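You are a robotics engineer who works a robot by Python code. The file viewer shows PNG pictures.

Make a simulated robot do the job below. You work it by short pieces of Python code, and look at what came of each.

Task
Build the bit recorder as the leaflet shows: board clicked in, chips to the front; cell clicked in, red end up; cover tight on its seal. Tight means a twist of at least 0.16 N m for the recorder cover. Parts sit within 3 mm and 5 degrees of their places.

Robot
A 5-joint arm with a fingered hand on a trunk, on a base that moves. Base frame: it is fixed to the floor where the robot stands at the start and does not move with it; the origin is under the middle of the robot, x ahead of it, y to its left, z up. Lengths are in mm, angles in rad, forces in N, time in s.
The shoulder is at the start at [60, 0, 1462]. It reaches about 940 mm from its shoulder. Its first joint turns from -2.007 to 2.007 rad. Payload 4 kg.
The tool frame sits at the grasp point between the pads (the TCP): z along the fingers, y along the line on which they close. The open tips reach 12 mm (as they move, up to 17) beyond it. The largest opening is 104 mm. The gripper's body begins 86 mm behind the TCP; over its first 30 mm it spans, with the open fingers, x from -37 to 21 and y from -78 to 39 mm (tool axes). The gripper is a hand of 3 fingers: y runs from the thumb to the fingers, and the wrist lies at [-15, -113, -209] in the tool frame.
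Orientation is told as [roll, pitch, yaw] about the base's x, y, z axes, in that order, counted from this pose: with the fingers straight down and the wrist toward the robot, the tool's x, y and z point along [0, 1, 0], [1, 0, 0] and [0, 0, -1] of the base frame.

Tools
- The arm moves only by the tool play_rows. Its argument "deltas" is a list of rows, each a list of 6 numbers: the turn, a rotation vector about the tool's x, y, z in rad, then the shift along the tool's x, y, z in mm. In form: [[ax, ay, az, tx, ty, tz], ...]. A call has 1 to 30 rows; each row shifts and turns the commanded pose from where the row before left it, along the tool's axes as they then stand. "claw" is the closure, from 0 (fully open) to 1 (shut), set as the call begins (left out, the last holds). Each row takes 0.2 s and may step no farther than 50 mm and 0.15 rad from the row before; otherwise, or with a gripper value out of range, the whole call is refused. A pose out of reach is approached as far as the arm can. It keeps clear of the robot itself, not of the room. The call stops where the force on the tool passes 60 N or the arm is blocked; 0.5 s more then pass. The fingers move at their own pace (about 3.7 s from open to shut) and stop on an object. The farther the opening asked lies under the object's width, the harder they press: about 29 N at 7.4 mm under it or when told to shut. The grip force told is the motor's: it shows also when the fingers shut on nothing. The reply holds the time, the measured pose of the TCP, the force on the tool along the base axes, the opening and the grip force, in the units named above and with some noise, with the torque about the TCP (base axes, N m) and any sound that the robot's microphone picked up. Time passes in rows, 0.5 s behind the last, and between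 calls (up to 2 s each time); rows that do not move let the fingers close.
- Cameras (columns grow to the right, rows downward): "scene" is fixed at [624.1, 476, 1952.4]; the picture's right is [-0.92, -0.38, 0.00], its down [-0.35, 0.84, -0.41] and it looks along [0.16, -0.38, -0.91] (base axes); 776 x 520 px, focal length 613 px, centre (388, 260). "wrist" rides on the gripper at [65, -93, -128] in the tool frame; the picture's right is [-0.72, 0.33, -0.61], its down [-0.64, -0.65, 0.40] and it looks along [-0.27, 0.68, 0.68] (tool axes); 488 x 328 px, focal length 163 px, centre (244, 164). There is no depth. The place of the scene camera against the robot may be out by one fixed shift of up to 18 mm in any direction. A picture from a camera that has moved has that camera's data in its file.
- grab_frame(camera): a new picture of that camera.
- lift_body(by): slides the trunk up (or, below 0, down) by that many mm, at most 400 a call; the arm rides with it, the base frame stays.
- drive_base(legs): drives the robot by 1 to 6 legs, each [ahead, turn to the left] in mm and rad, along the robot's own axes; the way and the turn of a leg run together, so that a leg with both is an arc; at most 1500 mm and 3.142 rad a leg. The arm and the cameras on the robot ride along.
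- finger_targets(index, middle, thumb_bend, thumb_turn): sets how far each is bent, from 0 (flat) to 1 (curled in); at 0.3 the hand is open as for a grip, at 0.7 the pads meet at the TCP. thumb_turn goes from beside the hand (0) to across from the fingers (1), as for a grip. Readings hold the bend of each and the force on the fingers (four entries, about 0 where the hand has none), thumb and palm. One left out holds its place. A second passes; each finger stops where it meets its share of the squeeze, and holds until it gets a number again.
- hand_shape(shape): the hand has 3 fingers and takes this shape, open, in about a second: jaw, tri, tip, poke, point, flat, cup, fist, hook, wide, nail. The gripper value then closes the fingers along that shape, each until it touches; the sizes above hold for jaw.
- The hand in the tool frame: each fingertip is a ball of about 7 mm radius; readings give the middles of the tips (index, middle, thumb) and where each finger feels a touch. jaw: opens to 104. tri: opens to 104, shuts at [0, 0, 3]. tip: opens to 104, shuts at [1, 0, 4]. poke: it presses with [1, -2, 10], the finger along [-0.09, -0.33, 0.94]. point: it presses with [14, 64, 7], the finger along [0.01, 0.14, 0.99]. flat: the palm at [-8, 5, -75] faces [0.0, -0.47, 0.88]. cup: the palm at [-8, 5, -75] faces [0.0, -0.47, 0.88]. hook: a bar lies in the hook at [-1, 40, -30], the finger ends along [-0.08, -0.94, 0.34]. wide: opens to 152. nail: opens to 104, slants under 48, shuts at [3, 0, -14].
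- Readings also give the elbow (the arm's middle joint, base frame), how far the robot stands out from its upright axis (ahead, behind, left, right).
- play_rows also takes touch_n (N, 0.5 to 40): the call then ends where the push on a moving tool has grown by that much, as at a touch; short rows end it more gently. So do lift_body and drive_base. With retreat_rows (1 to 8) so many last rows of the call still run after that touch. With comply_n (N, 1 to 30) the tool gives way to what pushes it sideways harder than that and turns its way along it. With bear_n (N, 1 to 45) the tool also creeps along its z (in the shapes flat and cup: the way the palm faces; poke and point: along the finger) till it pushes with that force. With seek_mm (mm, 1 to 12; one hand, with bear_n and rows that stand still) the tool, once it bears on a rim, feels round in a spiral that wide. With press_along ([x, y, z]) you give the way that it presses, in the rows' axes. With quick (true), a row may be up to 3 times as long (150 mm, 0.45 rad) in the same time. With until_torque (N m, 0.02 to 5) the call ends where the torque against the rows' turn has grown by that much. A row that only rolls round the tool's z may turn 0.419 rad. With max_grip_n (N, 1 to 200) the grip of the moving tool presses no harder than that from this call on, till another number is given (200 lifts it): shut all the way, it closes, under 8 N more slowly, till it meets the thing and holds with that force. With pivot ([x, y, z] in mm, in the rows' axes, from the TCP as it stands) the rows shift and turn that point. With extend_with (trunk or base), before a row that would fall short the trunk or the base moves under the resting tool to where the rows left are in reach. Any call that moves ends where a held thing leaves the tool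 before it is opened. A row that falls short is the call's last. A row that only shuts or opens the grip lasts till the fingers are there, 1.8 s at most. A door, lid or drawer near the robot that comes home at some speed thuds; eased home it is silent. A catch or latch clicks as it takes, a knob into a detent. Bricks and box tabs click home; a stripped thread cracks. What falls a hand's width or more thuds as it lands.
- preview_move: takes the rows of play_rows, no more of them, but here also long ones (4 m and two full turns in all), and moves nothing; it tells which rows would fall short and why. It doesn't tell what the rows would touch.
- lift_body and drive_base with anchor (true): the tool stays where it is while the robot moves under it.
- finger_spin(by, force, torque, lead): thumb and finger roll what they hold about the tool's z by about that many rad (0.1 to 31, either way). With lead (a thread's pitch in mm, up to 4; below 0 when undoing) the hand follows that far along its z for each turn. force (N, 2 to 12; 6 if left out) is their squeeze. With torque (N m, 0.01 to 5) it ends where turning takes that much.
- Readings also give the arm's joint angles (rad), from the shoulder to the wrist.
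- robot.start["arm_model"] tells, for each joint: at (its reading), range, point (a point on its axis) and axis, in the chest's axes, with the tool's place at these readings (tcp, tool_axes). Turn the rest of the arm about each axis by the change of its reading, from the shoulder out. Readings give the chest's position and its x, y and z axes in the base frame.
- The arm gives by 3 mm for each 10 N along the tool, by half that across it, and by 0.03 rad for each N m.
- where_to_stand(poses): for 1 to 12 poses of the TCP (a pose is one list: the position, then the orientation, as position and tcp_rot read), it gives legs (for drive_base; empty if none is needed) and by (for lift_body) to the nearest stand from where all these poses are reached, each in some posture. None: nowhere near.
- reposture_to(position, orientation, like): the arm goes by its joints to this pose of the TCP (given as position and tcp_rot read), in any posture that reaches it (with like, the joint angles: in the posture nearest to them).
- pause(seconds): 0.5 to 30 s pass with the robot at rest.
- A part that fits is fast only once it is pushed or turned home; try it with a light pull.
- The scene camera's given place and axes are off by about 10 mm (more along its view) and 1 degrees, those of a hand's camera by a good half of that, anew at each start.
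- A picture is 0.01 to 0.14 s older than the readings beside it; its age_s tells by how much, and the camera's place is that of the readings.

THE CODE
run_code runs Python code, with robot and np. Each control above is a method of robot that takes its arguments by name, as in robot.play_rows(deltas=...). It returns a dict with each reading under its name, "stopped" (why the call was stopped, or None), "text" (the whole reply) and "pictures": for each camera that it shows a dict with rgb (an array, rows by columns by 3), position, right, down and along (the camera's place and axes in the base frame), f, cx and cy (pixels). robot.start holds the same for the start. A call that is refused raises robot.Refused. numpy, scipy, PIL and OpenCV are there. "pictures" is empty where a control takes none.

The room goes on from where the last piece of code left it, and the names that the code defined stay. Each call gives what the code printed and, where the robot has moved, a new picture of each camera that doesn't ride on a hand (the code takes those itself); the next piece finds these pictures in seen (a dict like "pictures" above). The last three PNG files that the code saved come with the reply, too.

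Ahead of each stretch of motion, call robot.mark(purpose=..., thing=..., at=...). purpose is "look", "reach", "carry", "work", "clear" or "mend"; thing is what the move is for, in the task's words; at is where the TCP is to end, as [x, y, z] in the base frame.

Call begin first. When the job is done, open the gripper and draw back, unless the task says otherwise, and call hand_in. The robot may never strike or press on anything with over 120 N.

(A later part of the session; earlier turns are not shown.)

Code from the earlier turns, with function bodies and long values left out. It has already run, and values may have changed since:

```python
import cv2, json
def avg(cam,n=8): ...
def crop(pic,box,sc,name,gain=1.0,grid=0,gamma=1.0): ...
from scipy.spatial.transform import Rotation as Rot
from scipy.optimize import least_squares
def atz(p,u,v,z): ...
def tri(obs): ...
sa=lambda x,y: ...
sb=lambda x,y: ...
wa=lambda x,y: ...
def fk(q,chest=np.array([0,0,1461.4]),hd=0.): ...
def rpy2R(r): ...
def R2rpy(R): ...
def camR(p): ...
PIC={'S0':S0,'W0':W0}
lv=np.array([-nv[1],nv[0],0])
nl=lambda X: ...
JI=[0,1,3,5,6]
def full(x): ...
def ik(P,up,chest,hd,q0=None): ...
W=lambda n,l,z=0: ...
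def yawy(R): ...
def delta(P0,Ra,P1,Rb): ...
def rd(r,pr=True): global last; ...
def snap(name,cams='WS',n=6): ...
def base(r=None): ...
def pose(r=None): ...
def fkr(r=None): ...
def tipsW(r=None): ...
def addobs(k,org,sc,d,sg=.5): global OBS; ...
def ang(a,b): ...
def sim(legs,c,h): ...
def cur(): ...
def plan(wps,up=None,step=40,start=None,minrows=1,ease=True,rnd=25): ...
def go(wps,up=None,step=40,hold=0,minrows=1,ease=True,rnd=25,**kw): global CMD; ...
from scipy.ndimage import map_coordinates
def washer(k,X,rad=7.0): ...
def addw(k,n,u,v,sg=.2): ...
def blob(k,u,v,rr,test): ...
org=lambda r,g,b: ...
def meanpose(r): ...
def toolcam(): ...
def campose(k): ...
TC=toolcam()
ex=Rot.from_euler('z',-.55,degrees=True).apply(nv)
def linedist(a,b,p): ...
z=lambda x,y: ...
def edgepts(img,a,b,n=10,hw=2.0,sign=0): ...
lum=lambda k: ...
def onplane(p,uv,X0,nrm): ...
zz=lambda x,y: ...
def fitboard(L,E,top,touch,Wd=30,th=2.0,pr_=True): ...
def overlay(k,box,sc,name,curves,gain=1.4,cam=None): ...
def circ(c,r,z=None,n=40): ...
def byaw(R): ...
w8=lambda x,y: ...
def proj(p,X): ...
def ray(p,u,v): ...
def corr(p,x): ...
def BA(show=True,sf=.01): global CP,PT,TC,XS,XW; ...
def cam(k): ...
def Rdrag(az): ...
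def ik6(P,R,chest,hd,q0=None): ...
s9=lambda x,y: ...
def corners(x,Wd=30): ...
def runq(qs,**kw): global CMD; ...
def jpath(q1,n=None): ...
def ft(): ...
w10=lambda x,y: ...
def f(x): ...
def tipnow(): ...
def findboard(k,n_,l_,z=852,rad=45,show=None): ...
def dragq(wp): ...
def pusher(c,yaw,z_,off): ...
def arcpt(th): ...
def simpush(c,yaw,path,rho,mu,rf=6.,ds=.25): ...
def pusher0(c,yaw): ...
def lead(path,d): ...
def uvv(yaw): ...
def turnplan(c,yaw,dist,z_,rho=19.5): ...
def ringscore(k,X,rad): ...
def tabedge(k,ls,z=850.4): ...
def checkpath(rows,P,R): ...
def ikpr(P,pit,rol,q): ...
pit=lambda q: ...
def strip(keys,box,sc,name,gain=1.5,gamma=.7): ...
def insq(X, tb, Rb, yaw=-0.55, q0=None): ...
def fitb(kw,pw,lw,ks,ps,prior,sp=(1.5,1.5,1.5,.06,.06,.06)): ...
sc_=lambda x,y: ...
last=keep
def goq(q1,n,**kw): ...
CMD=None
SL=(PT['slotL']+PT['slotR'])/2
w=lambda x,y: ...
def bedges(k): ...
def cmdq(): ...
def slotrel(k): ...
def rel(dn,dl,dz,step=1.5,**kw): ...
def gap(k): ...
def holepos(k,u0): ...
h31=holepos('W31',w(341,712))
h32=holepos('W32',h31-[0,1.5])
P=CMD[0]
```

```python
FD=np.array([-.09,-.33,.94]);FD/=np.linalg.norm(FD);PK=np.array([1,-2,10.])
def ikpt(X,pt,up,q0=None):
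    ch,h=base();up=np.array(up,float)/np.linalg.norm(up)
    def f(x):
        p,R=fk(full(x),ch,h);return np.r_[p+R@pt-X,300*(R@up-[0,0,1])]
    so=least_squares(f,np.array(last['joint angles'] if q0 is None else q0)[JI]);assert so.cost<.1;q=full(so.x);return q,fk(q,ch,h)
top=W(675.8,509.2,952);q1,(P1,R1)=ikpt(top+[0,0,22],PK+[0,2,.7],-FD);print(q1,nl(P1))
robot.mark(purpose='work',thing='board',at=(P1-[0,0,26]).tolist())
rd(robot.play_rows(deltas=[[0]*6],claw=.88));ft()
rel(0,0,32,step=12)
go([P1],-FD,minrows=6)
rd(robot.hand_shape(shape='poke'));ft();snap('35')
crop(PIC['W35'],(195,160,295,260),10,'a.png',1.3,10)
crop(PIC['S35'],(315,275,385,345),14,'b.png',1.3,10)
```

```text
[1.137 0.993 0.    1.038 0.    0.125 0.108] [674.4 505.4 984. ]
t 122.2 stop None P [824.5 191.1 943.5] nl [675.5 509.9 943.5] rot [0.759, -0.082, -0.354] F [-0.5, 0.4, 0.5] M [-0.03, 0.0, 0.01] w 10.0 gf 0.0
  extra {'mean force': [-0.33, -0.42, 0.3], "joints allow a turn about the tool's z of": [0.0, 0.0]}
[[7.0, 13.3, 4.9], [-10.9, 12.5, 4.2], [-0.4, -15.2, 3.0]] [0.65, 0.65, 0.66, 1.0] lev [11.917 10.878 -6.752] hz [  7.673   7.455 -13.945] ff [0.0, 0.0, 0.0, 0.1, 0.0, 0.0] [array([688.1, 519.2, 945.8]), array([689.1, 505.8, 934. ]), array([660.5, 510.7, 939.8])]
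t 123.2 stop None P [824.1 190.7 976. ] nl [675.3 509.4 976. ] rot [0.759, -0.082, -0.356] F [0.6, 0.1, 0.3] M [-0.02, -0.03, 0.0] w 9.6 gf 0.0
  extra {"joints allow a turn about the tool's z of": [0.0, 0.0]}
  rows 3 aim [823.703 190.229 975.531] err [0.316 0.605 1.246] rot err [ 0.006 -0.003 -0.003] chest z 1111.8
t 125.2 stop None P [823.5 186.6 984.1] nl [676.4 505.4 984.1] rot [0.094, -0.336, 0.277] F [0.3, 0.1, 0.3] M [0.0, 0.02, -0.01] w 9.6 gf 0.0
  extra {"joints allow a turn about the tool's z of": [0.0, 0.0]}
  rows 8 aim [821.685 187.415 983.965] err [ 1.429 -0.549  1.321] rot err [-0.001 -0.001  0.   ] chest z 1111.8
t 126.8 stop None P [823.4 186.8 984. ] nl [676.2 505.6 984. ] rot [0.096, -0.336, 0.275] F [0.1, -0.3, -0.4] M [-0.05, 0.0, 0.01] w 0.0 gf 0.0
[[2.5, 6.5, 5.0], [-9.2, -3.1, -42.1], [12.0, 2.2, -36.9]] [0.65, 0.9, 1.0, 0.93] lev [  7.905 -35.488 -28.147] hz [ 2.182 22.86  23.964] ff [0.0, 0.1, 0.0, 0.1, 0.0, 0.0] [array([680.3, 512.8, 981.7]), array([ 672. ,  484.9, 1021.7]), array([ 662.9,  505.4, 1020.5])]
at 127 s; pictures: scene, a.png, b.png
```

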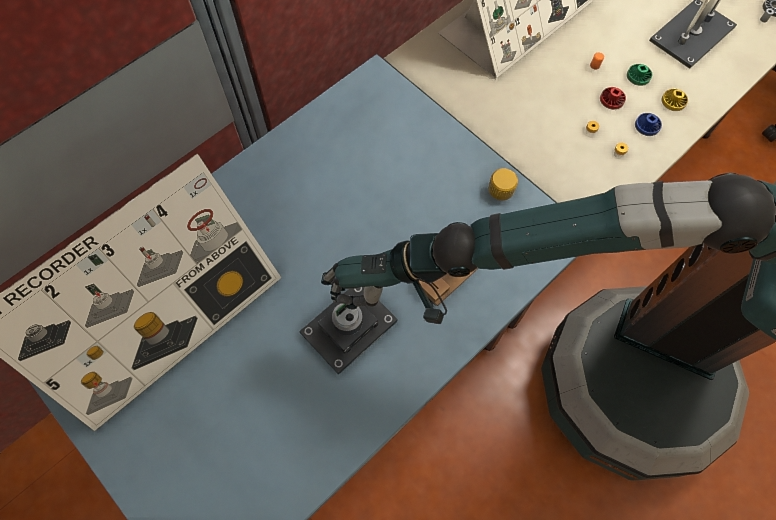

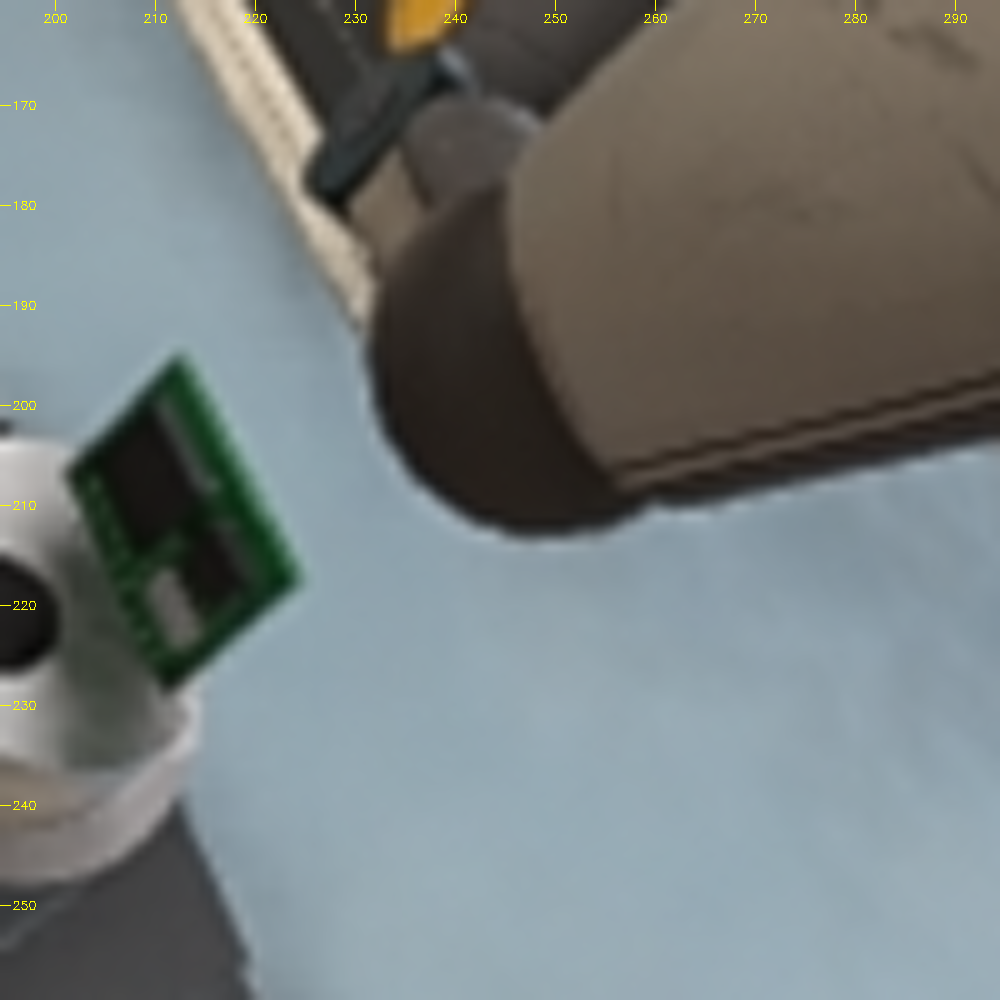

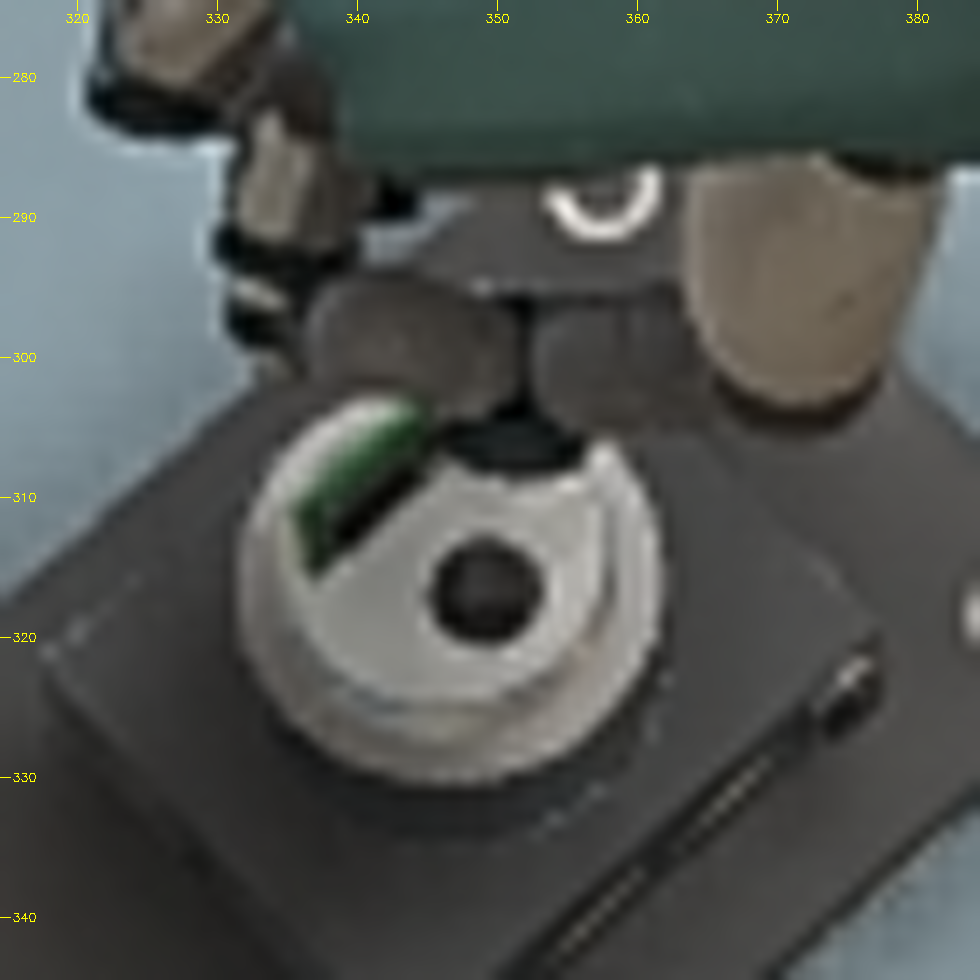

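```python
w=lambda x,y:np.array([195+x/10,160+y/10])
def boardh(k,tops,bots):
    c=cam(k);b=np.array([atz(c,*u,SL[2]) for u in bots]);t=np.array([onplane(c,u,b.mean(0)+2*ex,ex) for u in tops]);print('base',[nl(x) for x in b],'top',[nl(x) for x in t],'height',t[:,2]-SL[2])
boardh('W35',[w(181,353),w(304,579)],[w(66,472),w(167,693)])
rel(-1.5,0,-13,step=5);ft()
```

```text
base [array([676.4, 523.4, 925. ]), array([675.9, 493.9, 925. ])] top [array([678.3, 524.4, 949.1]), array([678. , 494. , 950.1])] height [24.124 25.056]
t 127.8 stop None P [821.7 188.  971.3] nl [674.2 506.  971.3] rot [0.097, -0.336, 0.276] F [0.0, -0.4, -0.3] M [0.0, 0.01, -0.01] w 0.0 gf 0.0
  extra {"joints allow a turn about the tool's z of": [0.0, 0.0]}
  rows 3 aim [820.315 188.025 970.965] err [0.777 0.106 0.966] rot err [ 0.001  0.001 -0.001] chest z 1111.8
[[2.1, -0.7, 2.4], [-9.2, -4.0, -46.8], [5.5, -3.3, -41.5]] [0.71, 0.93, 1.0, 1.0] lev [  1.495 -39.783 -35.13 ] hz [-2.003 24.97  22.34 ] ff [0.1, 0.0, 0.1, 0.0, 0.1, 0.0] [array([672.8, 507.8, 969. ]), array([ 668.5,  483.4, 1013.1]), array([ 660.3,  496.3, 1009.7])]
at 128 s; pictures: scene
```

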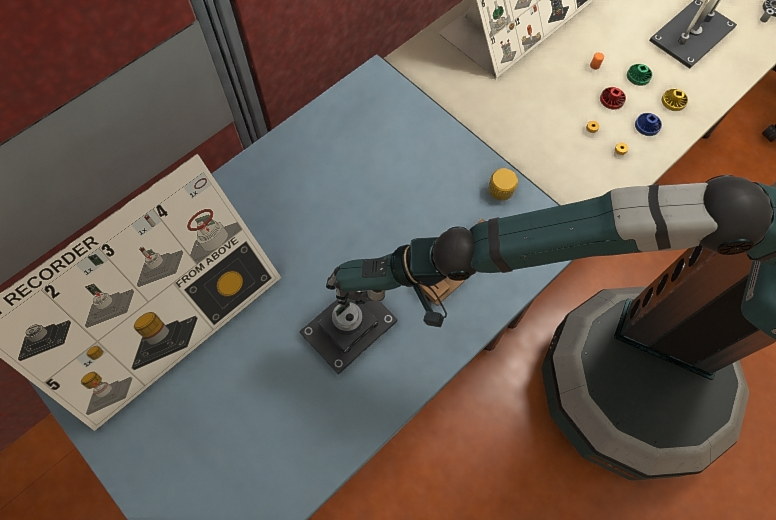

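```python
P=CMD[0];go([P+W(2.4,.7,-5),P+W(2.4,.7,-18)],step=1.6,ease=False,rnd=1,touch_n=3);ft()
print([nl(cur()[0]+cur()[1]@t) for t in last.get('touch',[]) if t])
```

```text
t 130.7 stop stopped in row 12: the force on the tool changed by as much as was asked; the commanded pose now lies on the row's line, as far along as the tool got P [824.1 188.5 957. ] nl [676.2 507.4 957. ] rot [0.095, -0.336, 0.276] F [0.0, 0.0, 0.2] M [-0.02, 0.01, 0.01] w 0.0 gf 0.0
  extra {'touch': [[2.0, -1.5, 9.5], None, None], "joints allow a turn about the tool's z of": [0.0, 0.0], 'heard': 'snap', 'stopped in row 12': "the force on the tool changed by as much as was asked; the commanded pose now lies on the row's line, as far along as the tool got"}
  rows 12 aim [822.792 187.688 952.965] err [0.932 0.338 4.739] rot err [ 0.     0.001 -0.001] chest z 1111.7
[[2.6, 1.5, 2.8], [-9.2, -4.0, -46.8], [5.5, -3.3, -41.5]] [0.71, 0.93, 1.0, 1.0] lev [  3.139 -39.783 -35.13 ] hz [-0.487 24.97  22.34 ] ff [0.6, 0.1, 0.0, 0.0, 0.0, 0.1] [array([676.1, 511. , 955.1]), array([670.4, 484.9, 998.8]), array([662.2, 497.8, 995.4])]
[array([675.4, 510.1, 948.5])]
at 131 s; pictures: scene
```

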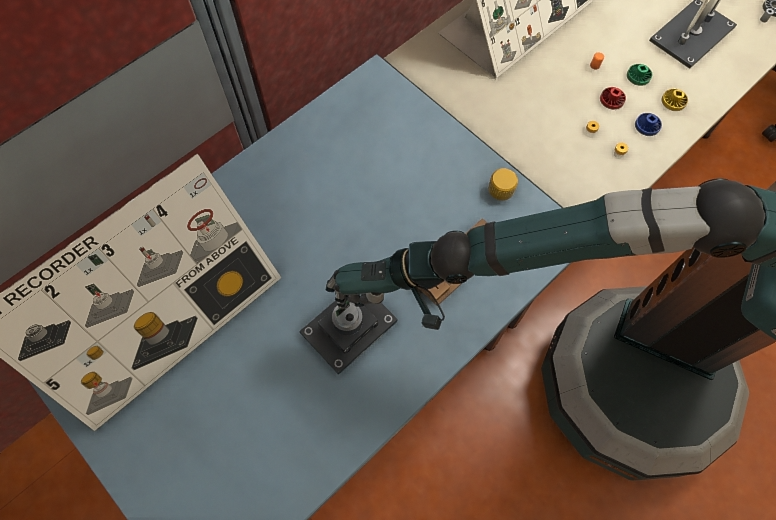

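```python
CMD=None
rd(robot.play_rows(deltas=[[0]*6]*5,bear_n=9));ft()
print([nl(cur()[0]+cur()[1]@t) for t in last.get('touch',[]) if t])
snap('36');crop(PIC['W36'],(185,150,285,250),10,'a.png',1.3,10)
```

```text
t 131.9 stop None P [823.2 187.7 955. ] nl [675.7 506.3 955. ] rot [0.096, -0.342, 0.275] F [0.3, -0.1, 8.4] M [0.0, 0.04, 0.01] w 0.0 gf 0.0
  extra {'mean force': [-0.29, 0.18, 5.89], 'touch': [[1.8, -1.8, 6.5], None, None], "joints allow a turn about the tool's z of": [0.0, 0.0]}
[[2.6, 1.5, 2.8], [-9.2, -4.0, -46.8], [5.5, -3.3, -41.5]] [0.71, 0.93, 1.0, 1.0] lev [  3.139 -39.783 -35.13 ] hz [-0.487 24.97  22.34 ] ff [8.8, 0.1, 0.0, 0.1, 0.1, 0.1] [array([675.6, 509.9, 953.1]), array([669.7, 483.6, 996.7]), array([661.6, 496.5, 993.3])]
[array([675.1, 508.8, 947.8])]
at 132 s; pictures: scene, a.png
```

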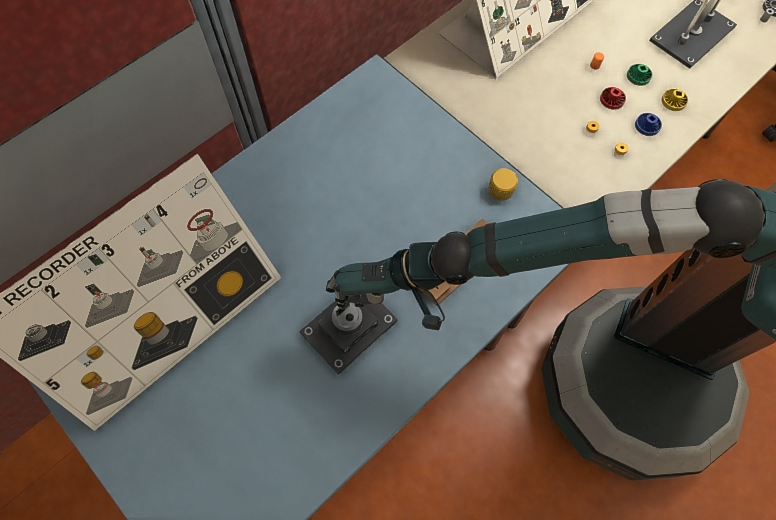

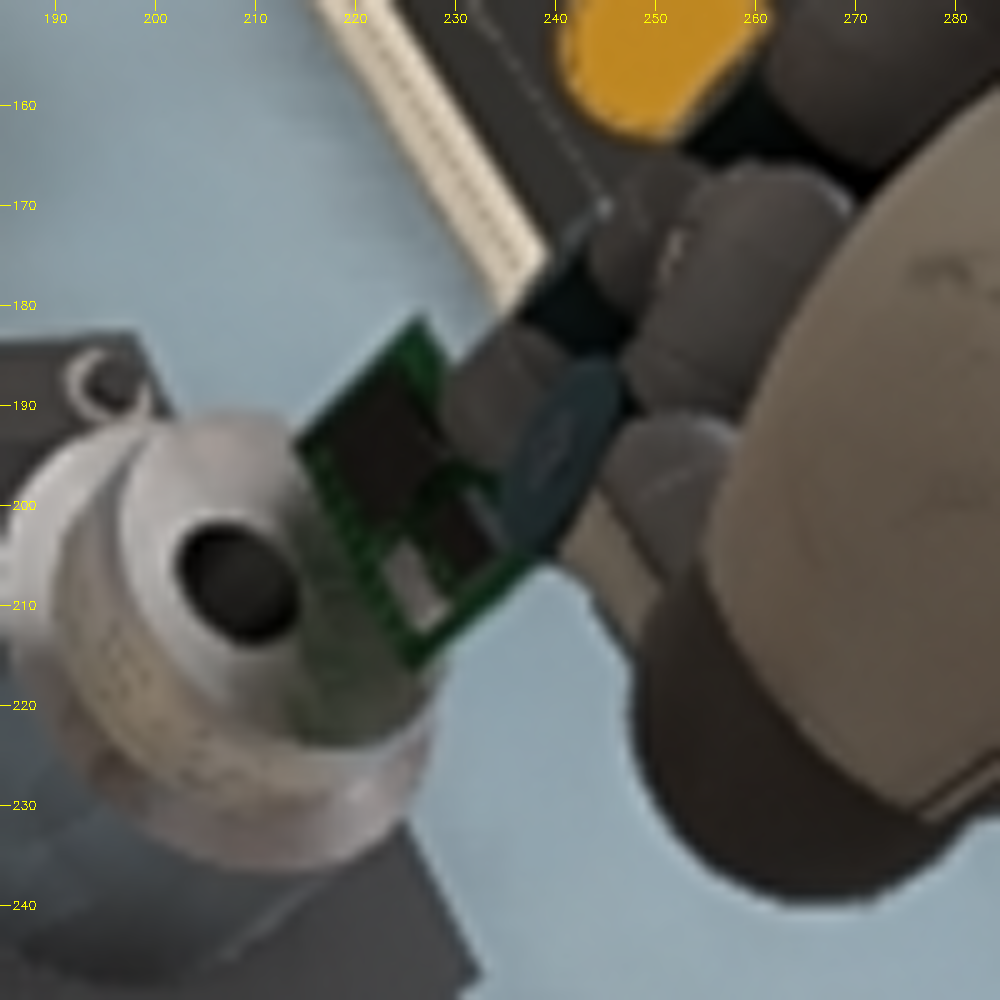

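```python
addobs('W36',(185,150),10,dict(hole=(239,585,.3)))
DN=np.array([0,0,-1.]);CT=PT['celltop'].copy();print(nl(CT))
robot.mark(purpose='reach',thing='cell',at=(CT-[0,0,4]).tolist())
c0,h0=base();legs=[[150,np.radians(-15)]];c,h=sim(legs,c0,h0)
tgt=CT+[0,0,70];pre=c0+Rot.from_euler('z',h0-h).apply(tgt-np.r_[c,c0[2]]);print(nl(pre))
CMD=None;P=cur()[0];go([P+[0,0,42],pre],DN,step=36,rnd=25)
rd(robot.hand_shape(shape='jaw'))
rd(robot.drive_base(legs=legs));CMD=None;ft();print(nl(base()[0]),np.degrees(base()[1])+24)
snap('37');crop(PIC['W37'],(0,0,488,328),2.4,'a.png',1.3,20);crop(PIC['W37'],(140,170,260,290),8,'b.png',1.3,10);crop(PIC['S37'],(315,275,385,345),14,'c.png',1.3,10)
```

```text
[613.7 270.5 904.2]
[560.1 248.7 974.2]
t 134.9 stop None P [612.7  -2.  968.5] nl [560.5 247.4 968.5] rot [-0.002, 0.005, 0.196] F [0.3, -0.1, -0.8] M [-0.01, 0.01, 0.02] w 0.0 gf 0.0
  extra {"joints allow a turn about the tool's z of": [0.0, 0.0]}
  rows 12 aim [612.821  -0.635 974.192] err [-0.352 -1.284 -4.635] rot err [-0.002  0.004  0.001] chest z 1111.8
t 135.8 stop None P [613.   -2.1 968.8] nl [560.9 247.4 968.8] rot [-0.002, 0.005, 0.196] F [-0.6, 0.5, -0.8] M [0.02, -0.01, 0.0] w 97.4 gf 0.0
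t 137.7 stop None P [670.2  -3.5 969.5] nl [613.7 269.4 969.5] rot [0.001, 0.006, -0.071] F [0.3, 0.4, 0.2] M [-0.02, 0.01, -0.02] w 97.9 gf 0.1
[[5.5, 59.3, 2.7], [-11.2, 58.9, 3.7], [0.0, -59.0, 0.9]] [0.3, 0.3, 0.34, 0.97] lev [ 37.843  38.402 -34.788] hz [ 45.734  44.813 -47.661] ff [0.0, 0.0, 0.0, 0.1, 0.1, 0.1] [array([667.5, 294.8, 966.4]), array([672.8, 278.9, 965.4]), array([558.2, 249.3, 969. ])]
[  99.1    5.5 1110.3] 95.04686301204083
at 141 s; pictures: scene, a.png, b.png, c.png
```

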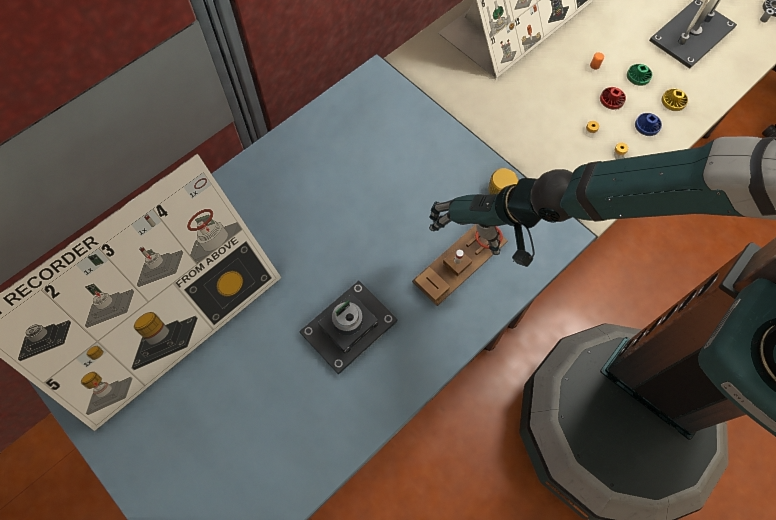

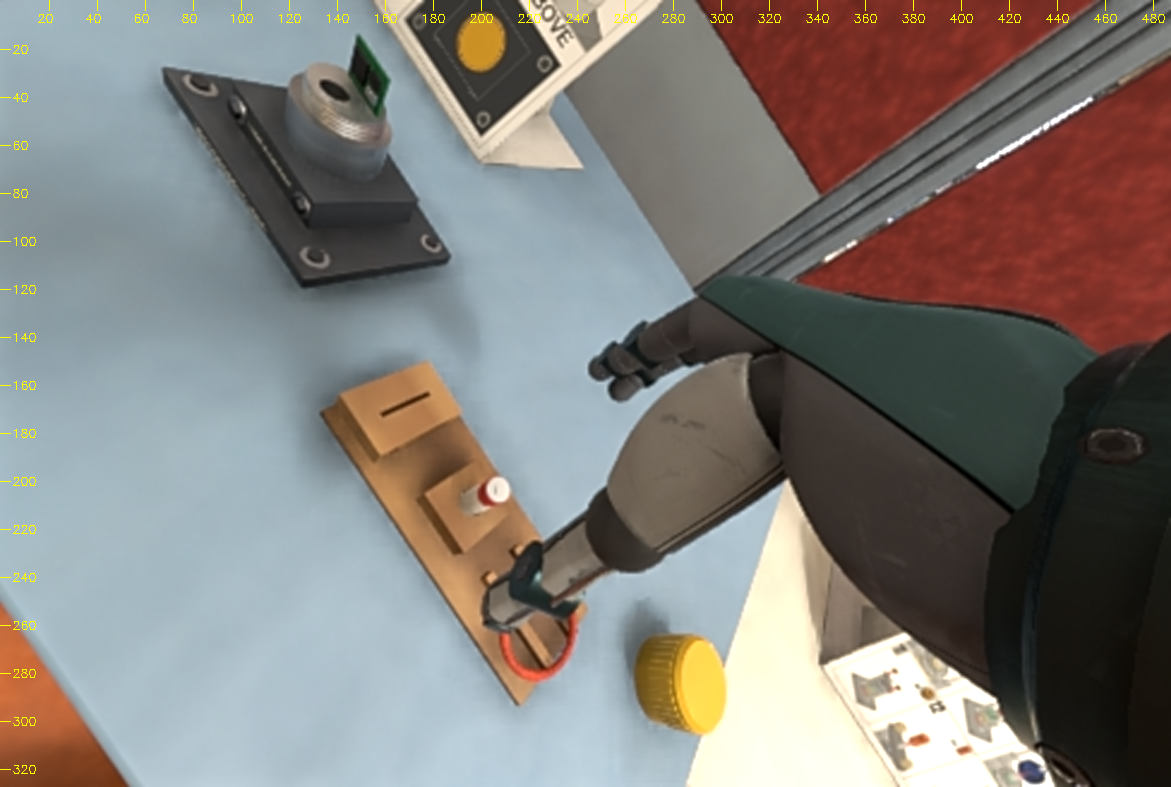

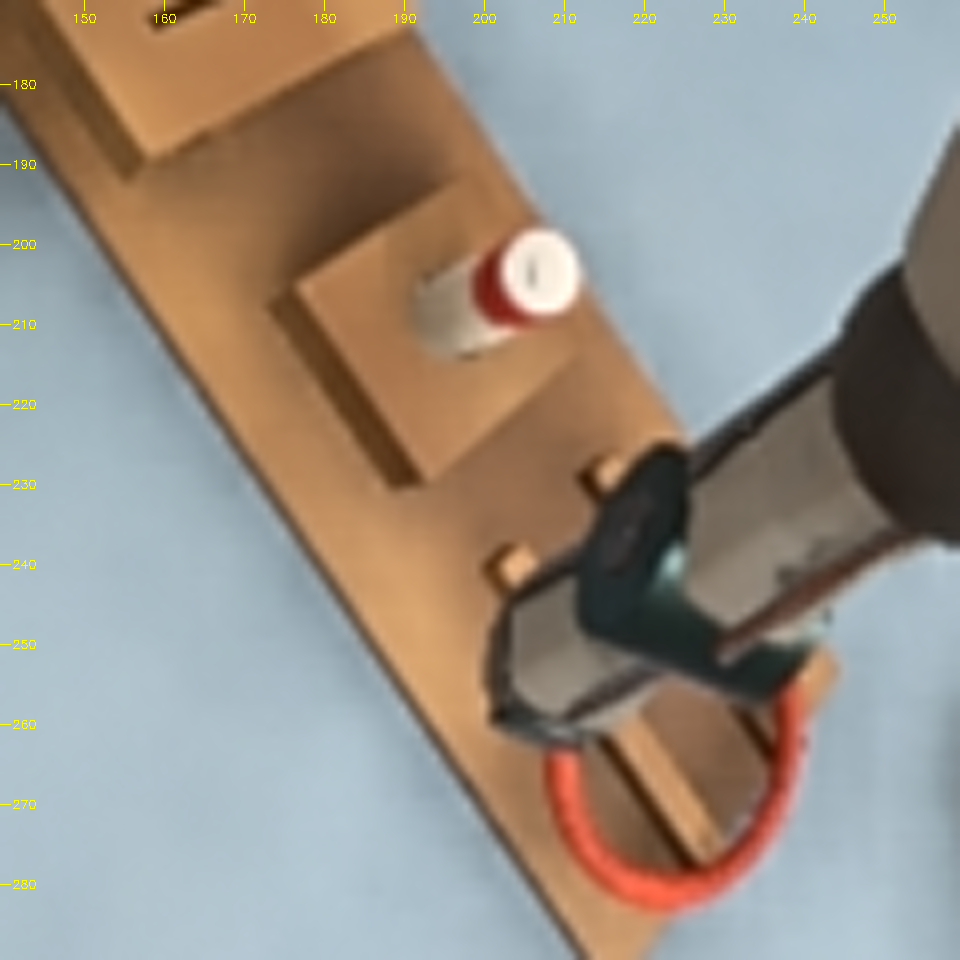

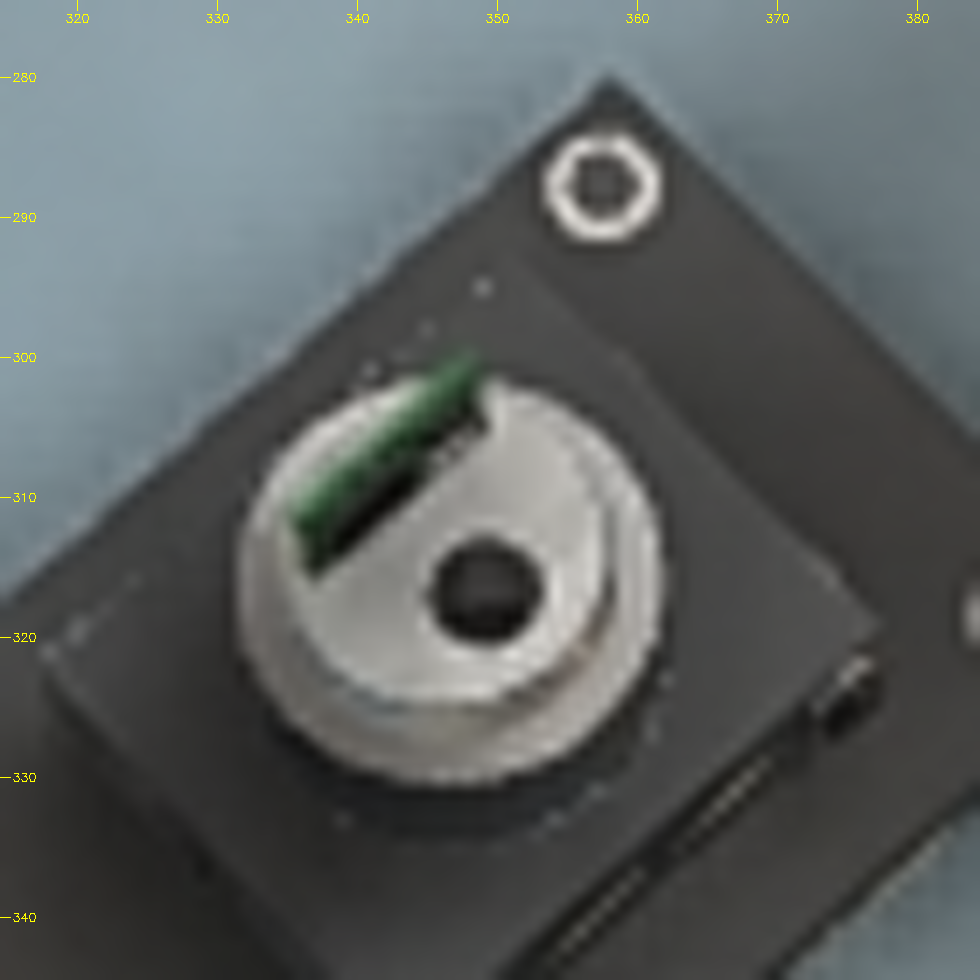

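```python
addobs('W37',(140,170),8,dict(celltop=(541,273,.3),cb_nl=(294,286),cb_nr=(424,484),bb_nr=(148,161)))
addobs('W37',(0,0),2.4,dict(tr_nr=(521,703,.7),hole=(334,90,.6)))
for n,xy in dict(w_fr=(432,242),w_nr=(314,257)).items(): addw('W37',n,xy[0]/2.4,xy[1]/2.4,.5)
BA(['celltop','hole','ring','cb_nl','cb_nr','cb_fl']);CT=PT['celltop'].copy();SL=(PT['slotL']+PT['slotR'])/2
q1,(P1,R1)=ikpt(CT,np.array([-2.3,1.3,-2.5]),DN)
go([P1+[0,0,22]],DN,step=8,claw=.66);ft()
go([P1],DN,step=8);ft();snap('38')
crop(PIC['W38'],(195,145,295,245),10,'a.png',1.3,10);print((proj(cam('W38'),CT)-[195,145])*10)
```

```text
W37 w_fr [179.672 101.463] (180.0, 100.83333333333334) 6.363789382601052
W37 w_nr [131.444 107.079] (130.83333333333334, 107.08333333333334) 6.413034674477298
cost 80.2 XS [ 0.194 16.12  -6.716 -0.003  0.004  0.01  -0.005  0.001] XW [ 1.113  4.792  0.376 -0.004  0.013 -0.007  0.002  0.   ] sdW [0.421 0.445 0.864 0.001 0.001 0.001 0.003 0.001]
cb_fl [633.6 290.  870.9] [0.6 0.7 0.8] S0:0.3 W3:0.5 W4:0.4 W8:0.2
cb_nl [594.9 290.  870.9] [0.5 0.5 0.8] S0:0.3 W0:0.8 W1:0.3 W3:0.3 W8:0.5 W37:0.3
cb_nr [593.6 250.6 870.9] [0.5 0.5 0.8] S0:0.4 W0:0.2 W1:0.4 W8:0.1 W10:0.4 W37:0.1
celltop [614.1 270.1 904.5] [0.6 0.5 1. ] S0:0.3 W0:0.5 W1:0.5 W8:0.3 W37:0.2
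hole [658.9 509.4 925.1] [0.5 0.3 0.8] W8:0.2 S0:0.1 W30:0.1 W31:0.0 W36:0.0 W37:0.2
ring [607.3 186.8 867.8] [0.7 0.8 1.9] S0:0.4 W0:0.2 W1:0.4 W10:0.0
t 144.9 stop None P [669.   -2.5 924. ] nl [612.2 269.8 924. ] rot [0.001, 0.007, -0.069] F [-0.2, 0.1, 0.0] M [-0.03, 0.04, -0.01] w 35.1 gf 0.0
  extra {"joints allow a turn about the tool's z of": [0.0, 0.0]}
  rows 8 aim [669.67   -0.671 923.953] err [-0.46  -1.328  0.476] rot err [ 0.002  0.005 -0.002] chest z 1111.2
[[6.1, 24.1, 3.5], [-10.8, 25.0, 2.4], [-0.1, -25.0, 2.9]] [0.57, 0.57, 0.57, 1.0] lev [ 17.298  16.963 -12.729] hz [ 17.141  18.522 -21.711] ff [0.0, 0.0, 0.0, 0.0, 0.0, 0.1] [array([632.7, 283.8, 920.3]), array([639.3, 268.2, 921.4]), array([588.7, 261.2, 921.3])]
t 146.1 stop None P [668.6  -1.  900.6] nl [611.2 271.  900.6] rot [0.001, 0.007, -0.069] F [1.0, -0.1, -0.1] M [-0.03, 0.01, 0.02] w 35.0 gf 0.0
  extra {"joints allow a turn about the tool's z of": [0.0, 0.0]}
  rows 4 aim [669.67   -0.671 901.953] err [-0.036 -0.673 -0.291] rot err [ 0.001  0.005 -0.004] chest z 1111.2
[[6.1, 24.1, 3.5], [-10.8, 25.0, 2.4], [-0.1, -25.0, 2.9]] [0.57, 0.57, 0.57, 1.0] lev [ 17.298  16.963 -12.729] hz [ 17.141  18.522 -21.711] ff [0.0, 0.0, 0.0, 0.1, 0.1, 0.0] [array([631.7, 285. , 896.9]), array([638.4, 269.5, 898. ]), array([587.7, 262.4, 897.9])]
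[447.799 449.492]
at 146 s; pictures: scene, a.png
```

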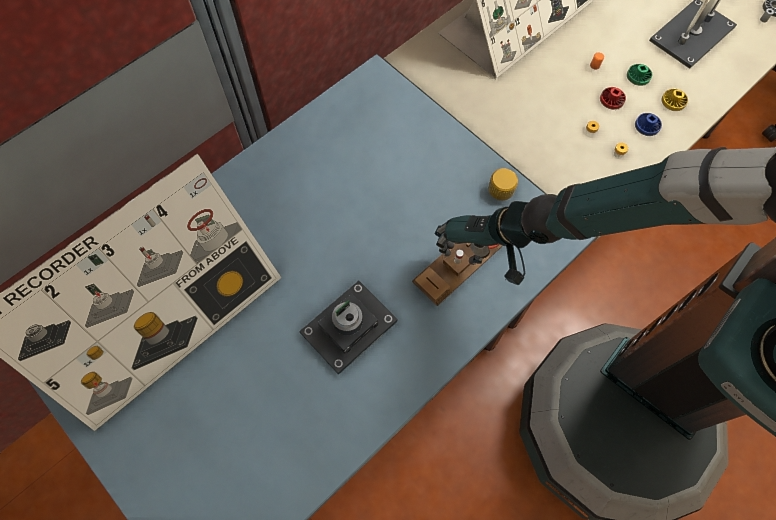

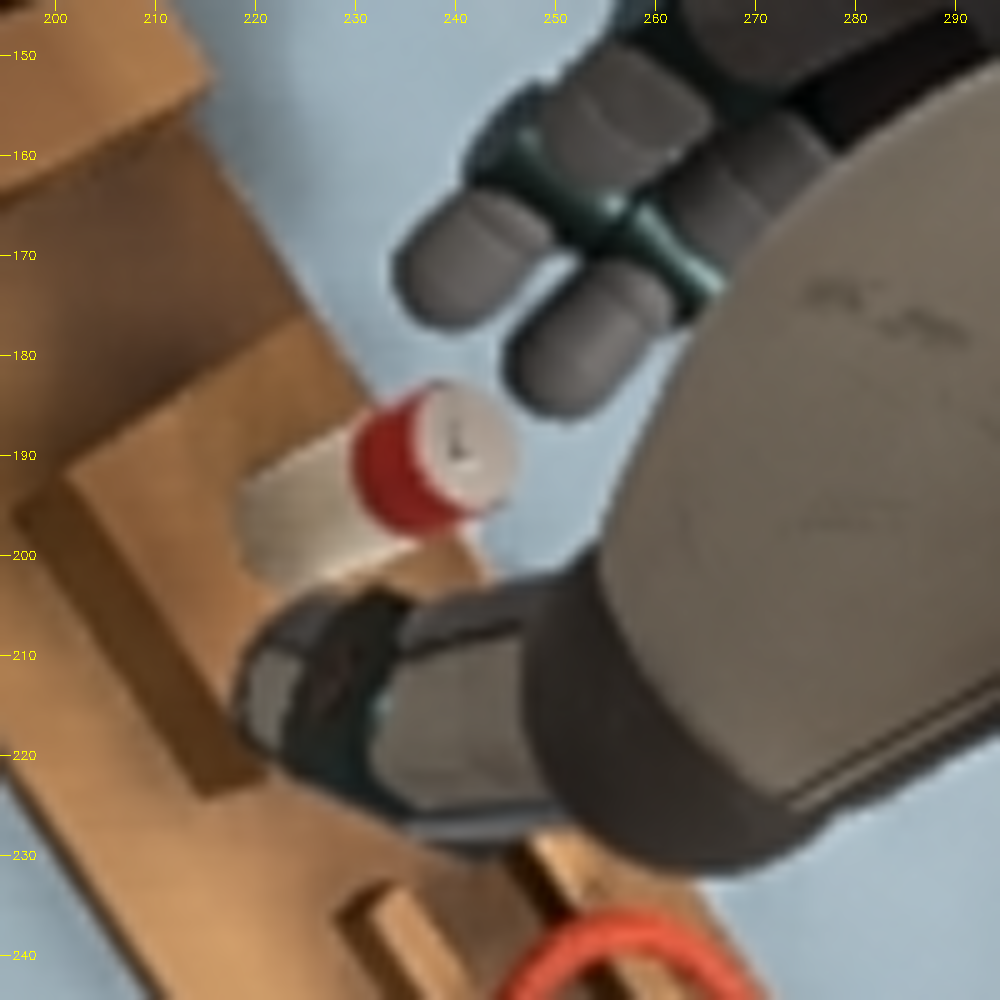

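```python
addobs('W38',(195,145),10,dict(celltop=(466,449,.25),cb_nl=(62,470),cb_fl=(307,312),bb_fr=(220,92)))
BA(['celltop']);CT=PT['celltop'].copy()
def intool(k,X):
    c=cam(k);Rc=np.array([c['right'],c['down'],c['along']]);Rt=np.array([TC['right'],TC['down'],TC['along']]);return TC['position']+Rt.T@Rc@(X-c['position'])
ct=intool('W38',CT);print(ct)
d=CMD[1]@((ct-[-2.3,1.3,0])*[1,1,0]);print(nl(d))
go([CMD[0]+d],DN,claw=1.0,max_grip_n=7,hold=3);ft()
rd(robot.pause(seconds=.6));ft();snap('39','W')
crop(PIC['W39'],(195,145,295,245),10,'a.png',1.3,10)
```

```text
cost 86.3 XS [ 0.391 16.428 -7.051 -0.003  0.004  0.01  -0.005  0.002] XW [ 0.961  4.739  0.267 -0.004  0.013 -0.007  0.002 -0.   ] sdW [0.422 0.439 0.86  0.001 0.001 0.001 0.003 0.001]
celltop [614.1 270.  904.6] [0.5 0.5 1. ] S0:0.2 W0:0.5 W1:0.5 W8:0.4 W37:0.2 W38:0.1
[-0.914  1.637 -2.616]
[-0.2  1.4  0. ]
t 147.3 stop None P [670.2  -0.3 904. ] nl [612.4 272.3 904. ] rot [-0.002, 0.001, -0.061] F [-0.5, 0.1, 0.2] M [0.01, 0.0, -0.04] w 8.4 gf 0.1
  extra {'mean force': [-0.15, -0.09, 0.04], 'touch': [[3.1, 4.8, 4.8], None, [-1.0, -6.7, 2.8]], "joints allow a turn about the tool's z of": [0.0, 0.0]}
  rows 4 aim [670.097   0.69  901.953] err [-0.069 -1.412  1.64 ] rot err [-0.002  0.002  0.   ] chest z 1111.2
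[[5.6, 10.7, 5.0], [-11.6, 11.7, 3.9], [0.0, -13.3, 3.0]] [0.67, 0.66, 0.66, 1.0] lev [10.432 10.157 -5.608] hz [  5.536   6.997 -12.427] ff [1.3, 0.0, 0.0, 0.0, 1.2, 0.1] [array([620.4, 281.3, 899. ]), array([627.4, 265.5, 900.1]), array([599.9, 267.7, 901. ])]
t 147.9 stop None P [670.2  -0.3 903.9] nl [612.4 272.3 903.9] rot [-0.002, 0.001, -0.061] F [0.6, 0.2, 0.0] M [0.02, -0.02, -0.03] w 5.9 gf 4.3
  extra {'mean force': [0.28, 0.28, 0.78], 'touch': [[2.3, 5.0, 4.6], [-7.1, 4.6, 3.6], [-0.7, -7.0, 2.7]]}
[[5.8, 8.0, 3.5], [-10.7, 10.3, 3.8], [0.5, -12.9, 3.3]] [0.68, 0.68, 0.66, 1.0] lev [ 7.609  9.234 -5.128] hz [  4.283   5.939 -12.288] ff [3.8, 1.8, 0.0, 0.1, 4.4, 0.0] [array([617.8, 280.5, 900.4]), array([625.8, 265.9, 900.1]), array([600.1, 268.3, 900.6])]
at 148 s; pictures: scene, a.png
```

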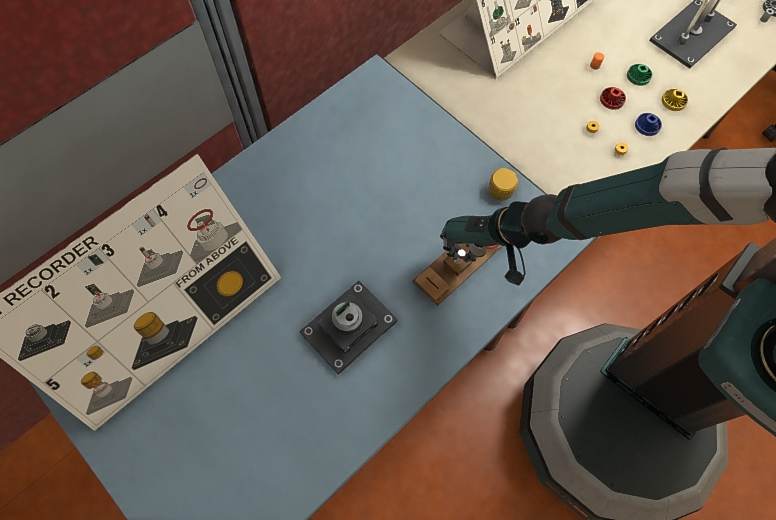

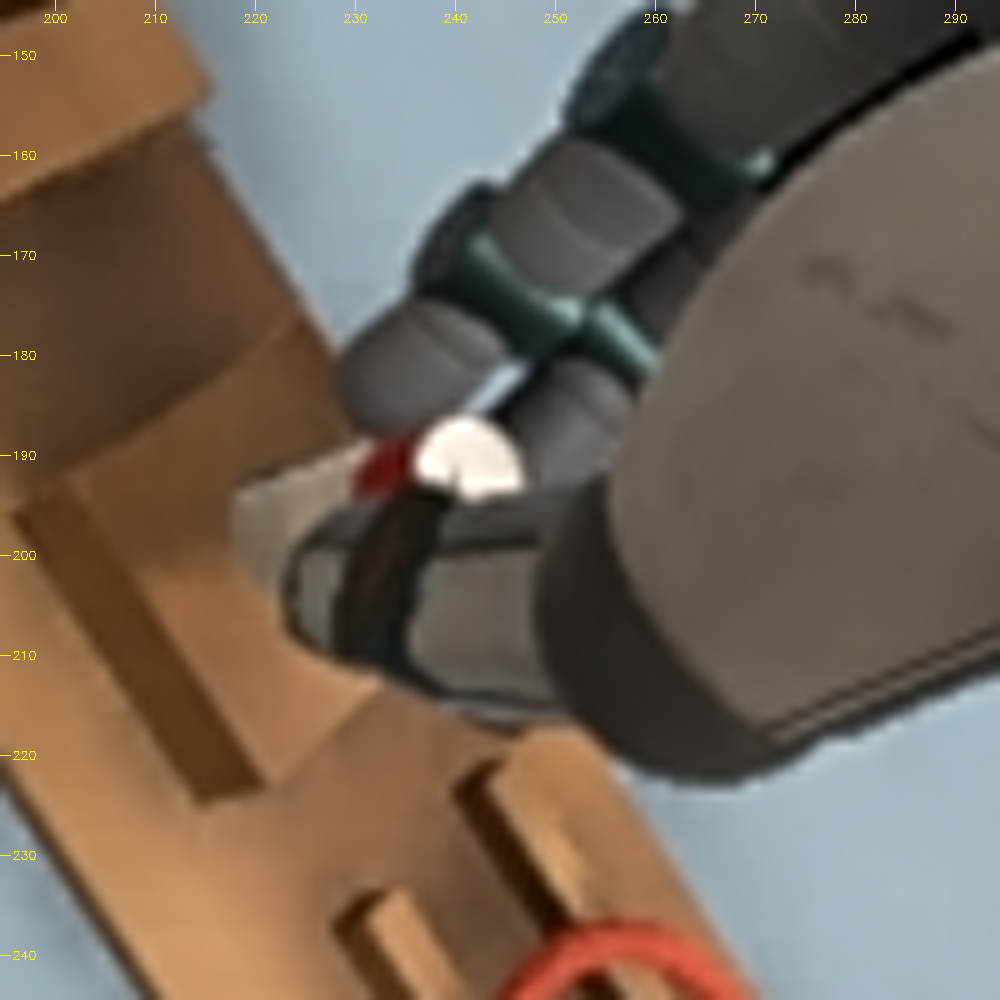

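```python
HO=PT['hole'].copy();cb=np.array([-2,-1,46.5])
q1,(P1,R1)=ikpt(HO+[0,0,9],cb,DN);print(q1,nl(P1));robot.mark(purpose='carry',thing='cell',at=(P1-[0,0,17]).tolist())
rel(0,0,24,step=6);ft();snap('40','W')
assert last['stopped'] is None and last['finger forces'][4]>2
P=CMD[0];go([P+[0,0,45],P1-45*lv+[0,0,8],P1],DN,step=28,rnd=40);ft();snap('41')
crop(PIC['W41'],(190,165,260,235),14,'a.png',1.3,10);crop(PIC['S41'],(315,275,385,345),14,'b.png',1.3,10);crop(PIC['W40'],(190,165,260,235),14,'c.png',1.3,10)
```

```text
[ 1.01   0.818  0.     1.22   0.     0.458 -0.   ] [658.6 511.7 980.6]
t 149.4 stop None P [671.2  -0.6 927.2] nl [613.4 272.5 927.2] rot [-0.002, 0.001, -0.061] F [-0.5, -0.3, 0.2] M [0.04, -0.01, 0.02] w 3.7 gf 6.6
  extra {'touch': [[3.4, 4.0, 4.5], [-7.9, 6.5, 4.4], [0.0, -5.8, 3.0]], "joints allow a turn about the tool's z of": [0.0, 0.0]}
  rows 5 aim [670.097   0.69  925.953] err [ 0.951 -1.036  0.732] rot err [-0.002  0.002  0.001] chest z 1111.2
[[7.1, 7.2, 4.0], [-12.2, 9.8, 4.1], [0.0, -12.2, 3.3]] [0.7, 0.68, 0.68, 1.0] lev [ 7.527  9.173 -4.707] hz [  3.343   5.359 -11.729] ff [4.5, 2.7, 0.0, 0.0, 6.0, 0.0] [array([617.7, 281.6, 923.2]), array([626.9, 264.5, 923.1]), array([602. , 268.2, 923.9])]
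t 152.4 stop None P [809.  198.2 981.7] nl [658.4 510.1 981.7] rot [-0.002, 0.001, 0.233] F [0.1, 0.2, -1.2] M [-0.01, -0.04, -0.01] w 4.6 gf 7.0
  extra {'touch': [[3.9, 3.8, 4.2], [-8.8, 6.1, 4.1], [-0.5, -5.2, 2.5]], "joints allow a turn about the tool's z of": [0.0, 0.0]}
  rows 13 aim [809.761 199.546 980.613] err [-0.154 -0.986  1.345] rot err [-0.002  0.001  0.002] chest z 1111.2
[[7.1, 7.2, 4.0], [-12.2, 9.8, 4.1], [0.0, -12.2, 3.3]] [0.7, 0.68, 0.67, 1.0] lev [ 7.527  9.173 -4.707] hz [  3.343   5.359 -11.729] ff [4.7, 3.1, 0.1, 0.0, 6.7, 0.0] [array([659.9, 520.1, 977.7]), array([673.6, 506.4, 977.6]), array([648.7, 502.7, 978.4])]
at 152 s; pictures: scene, a.png, b.png, c.png
```

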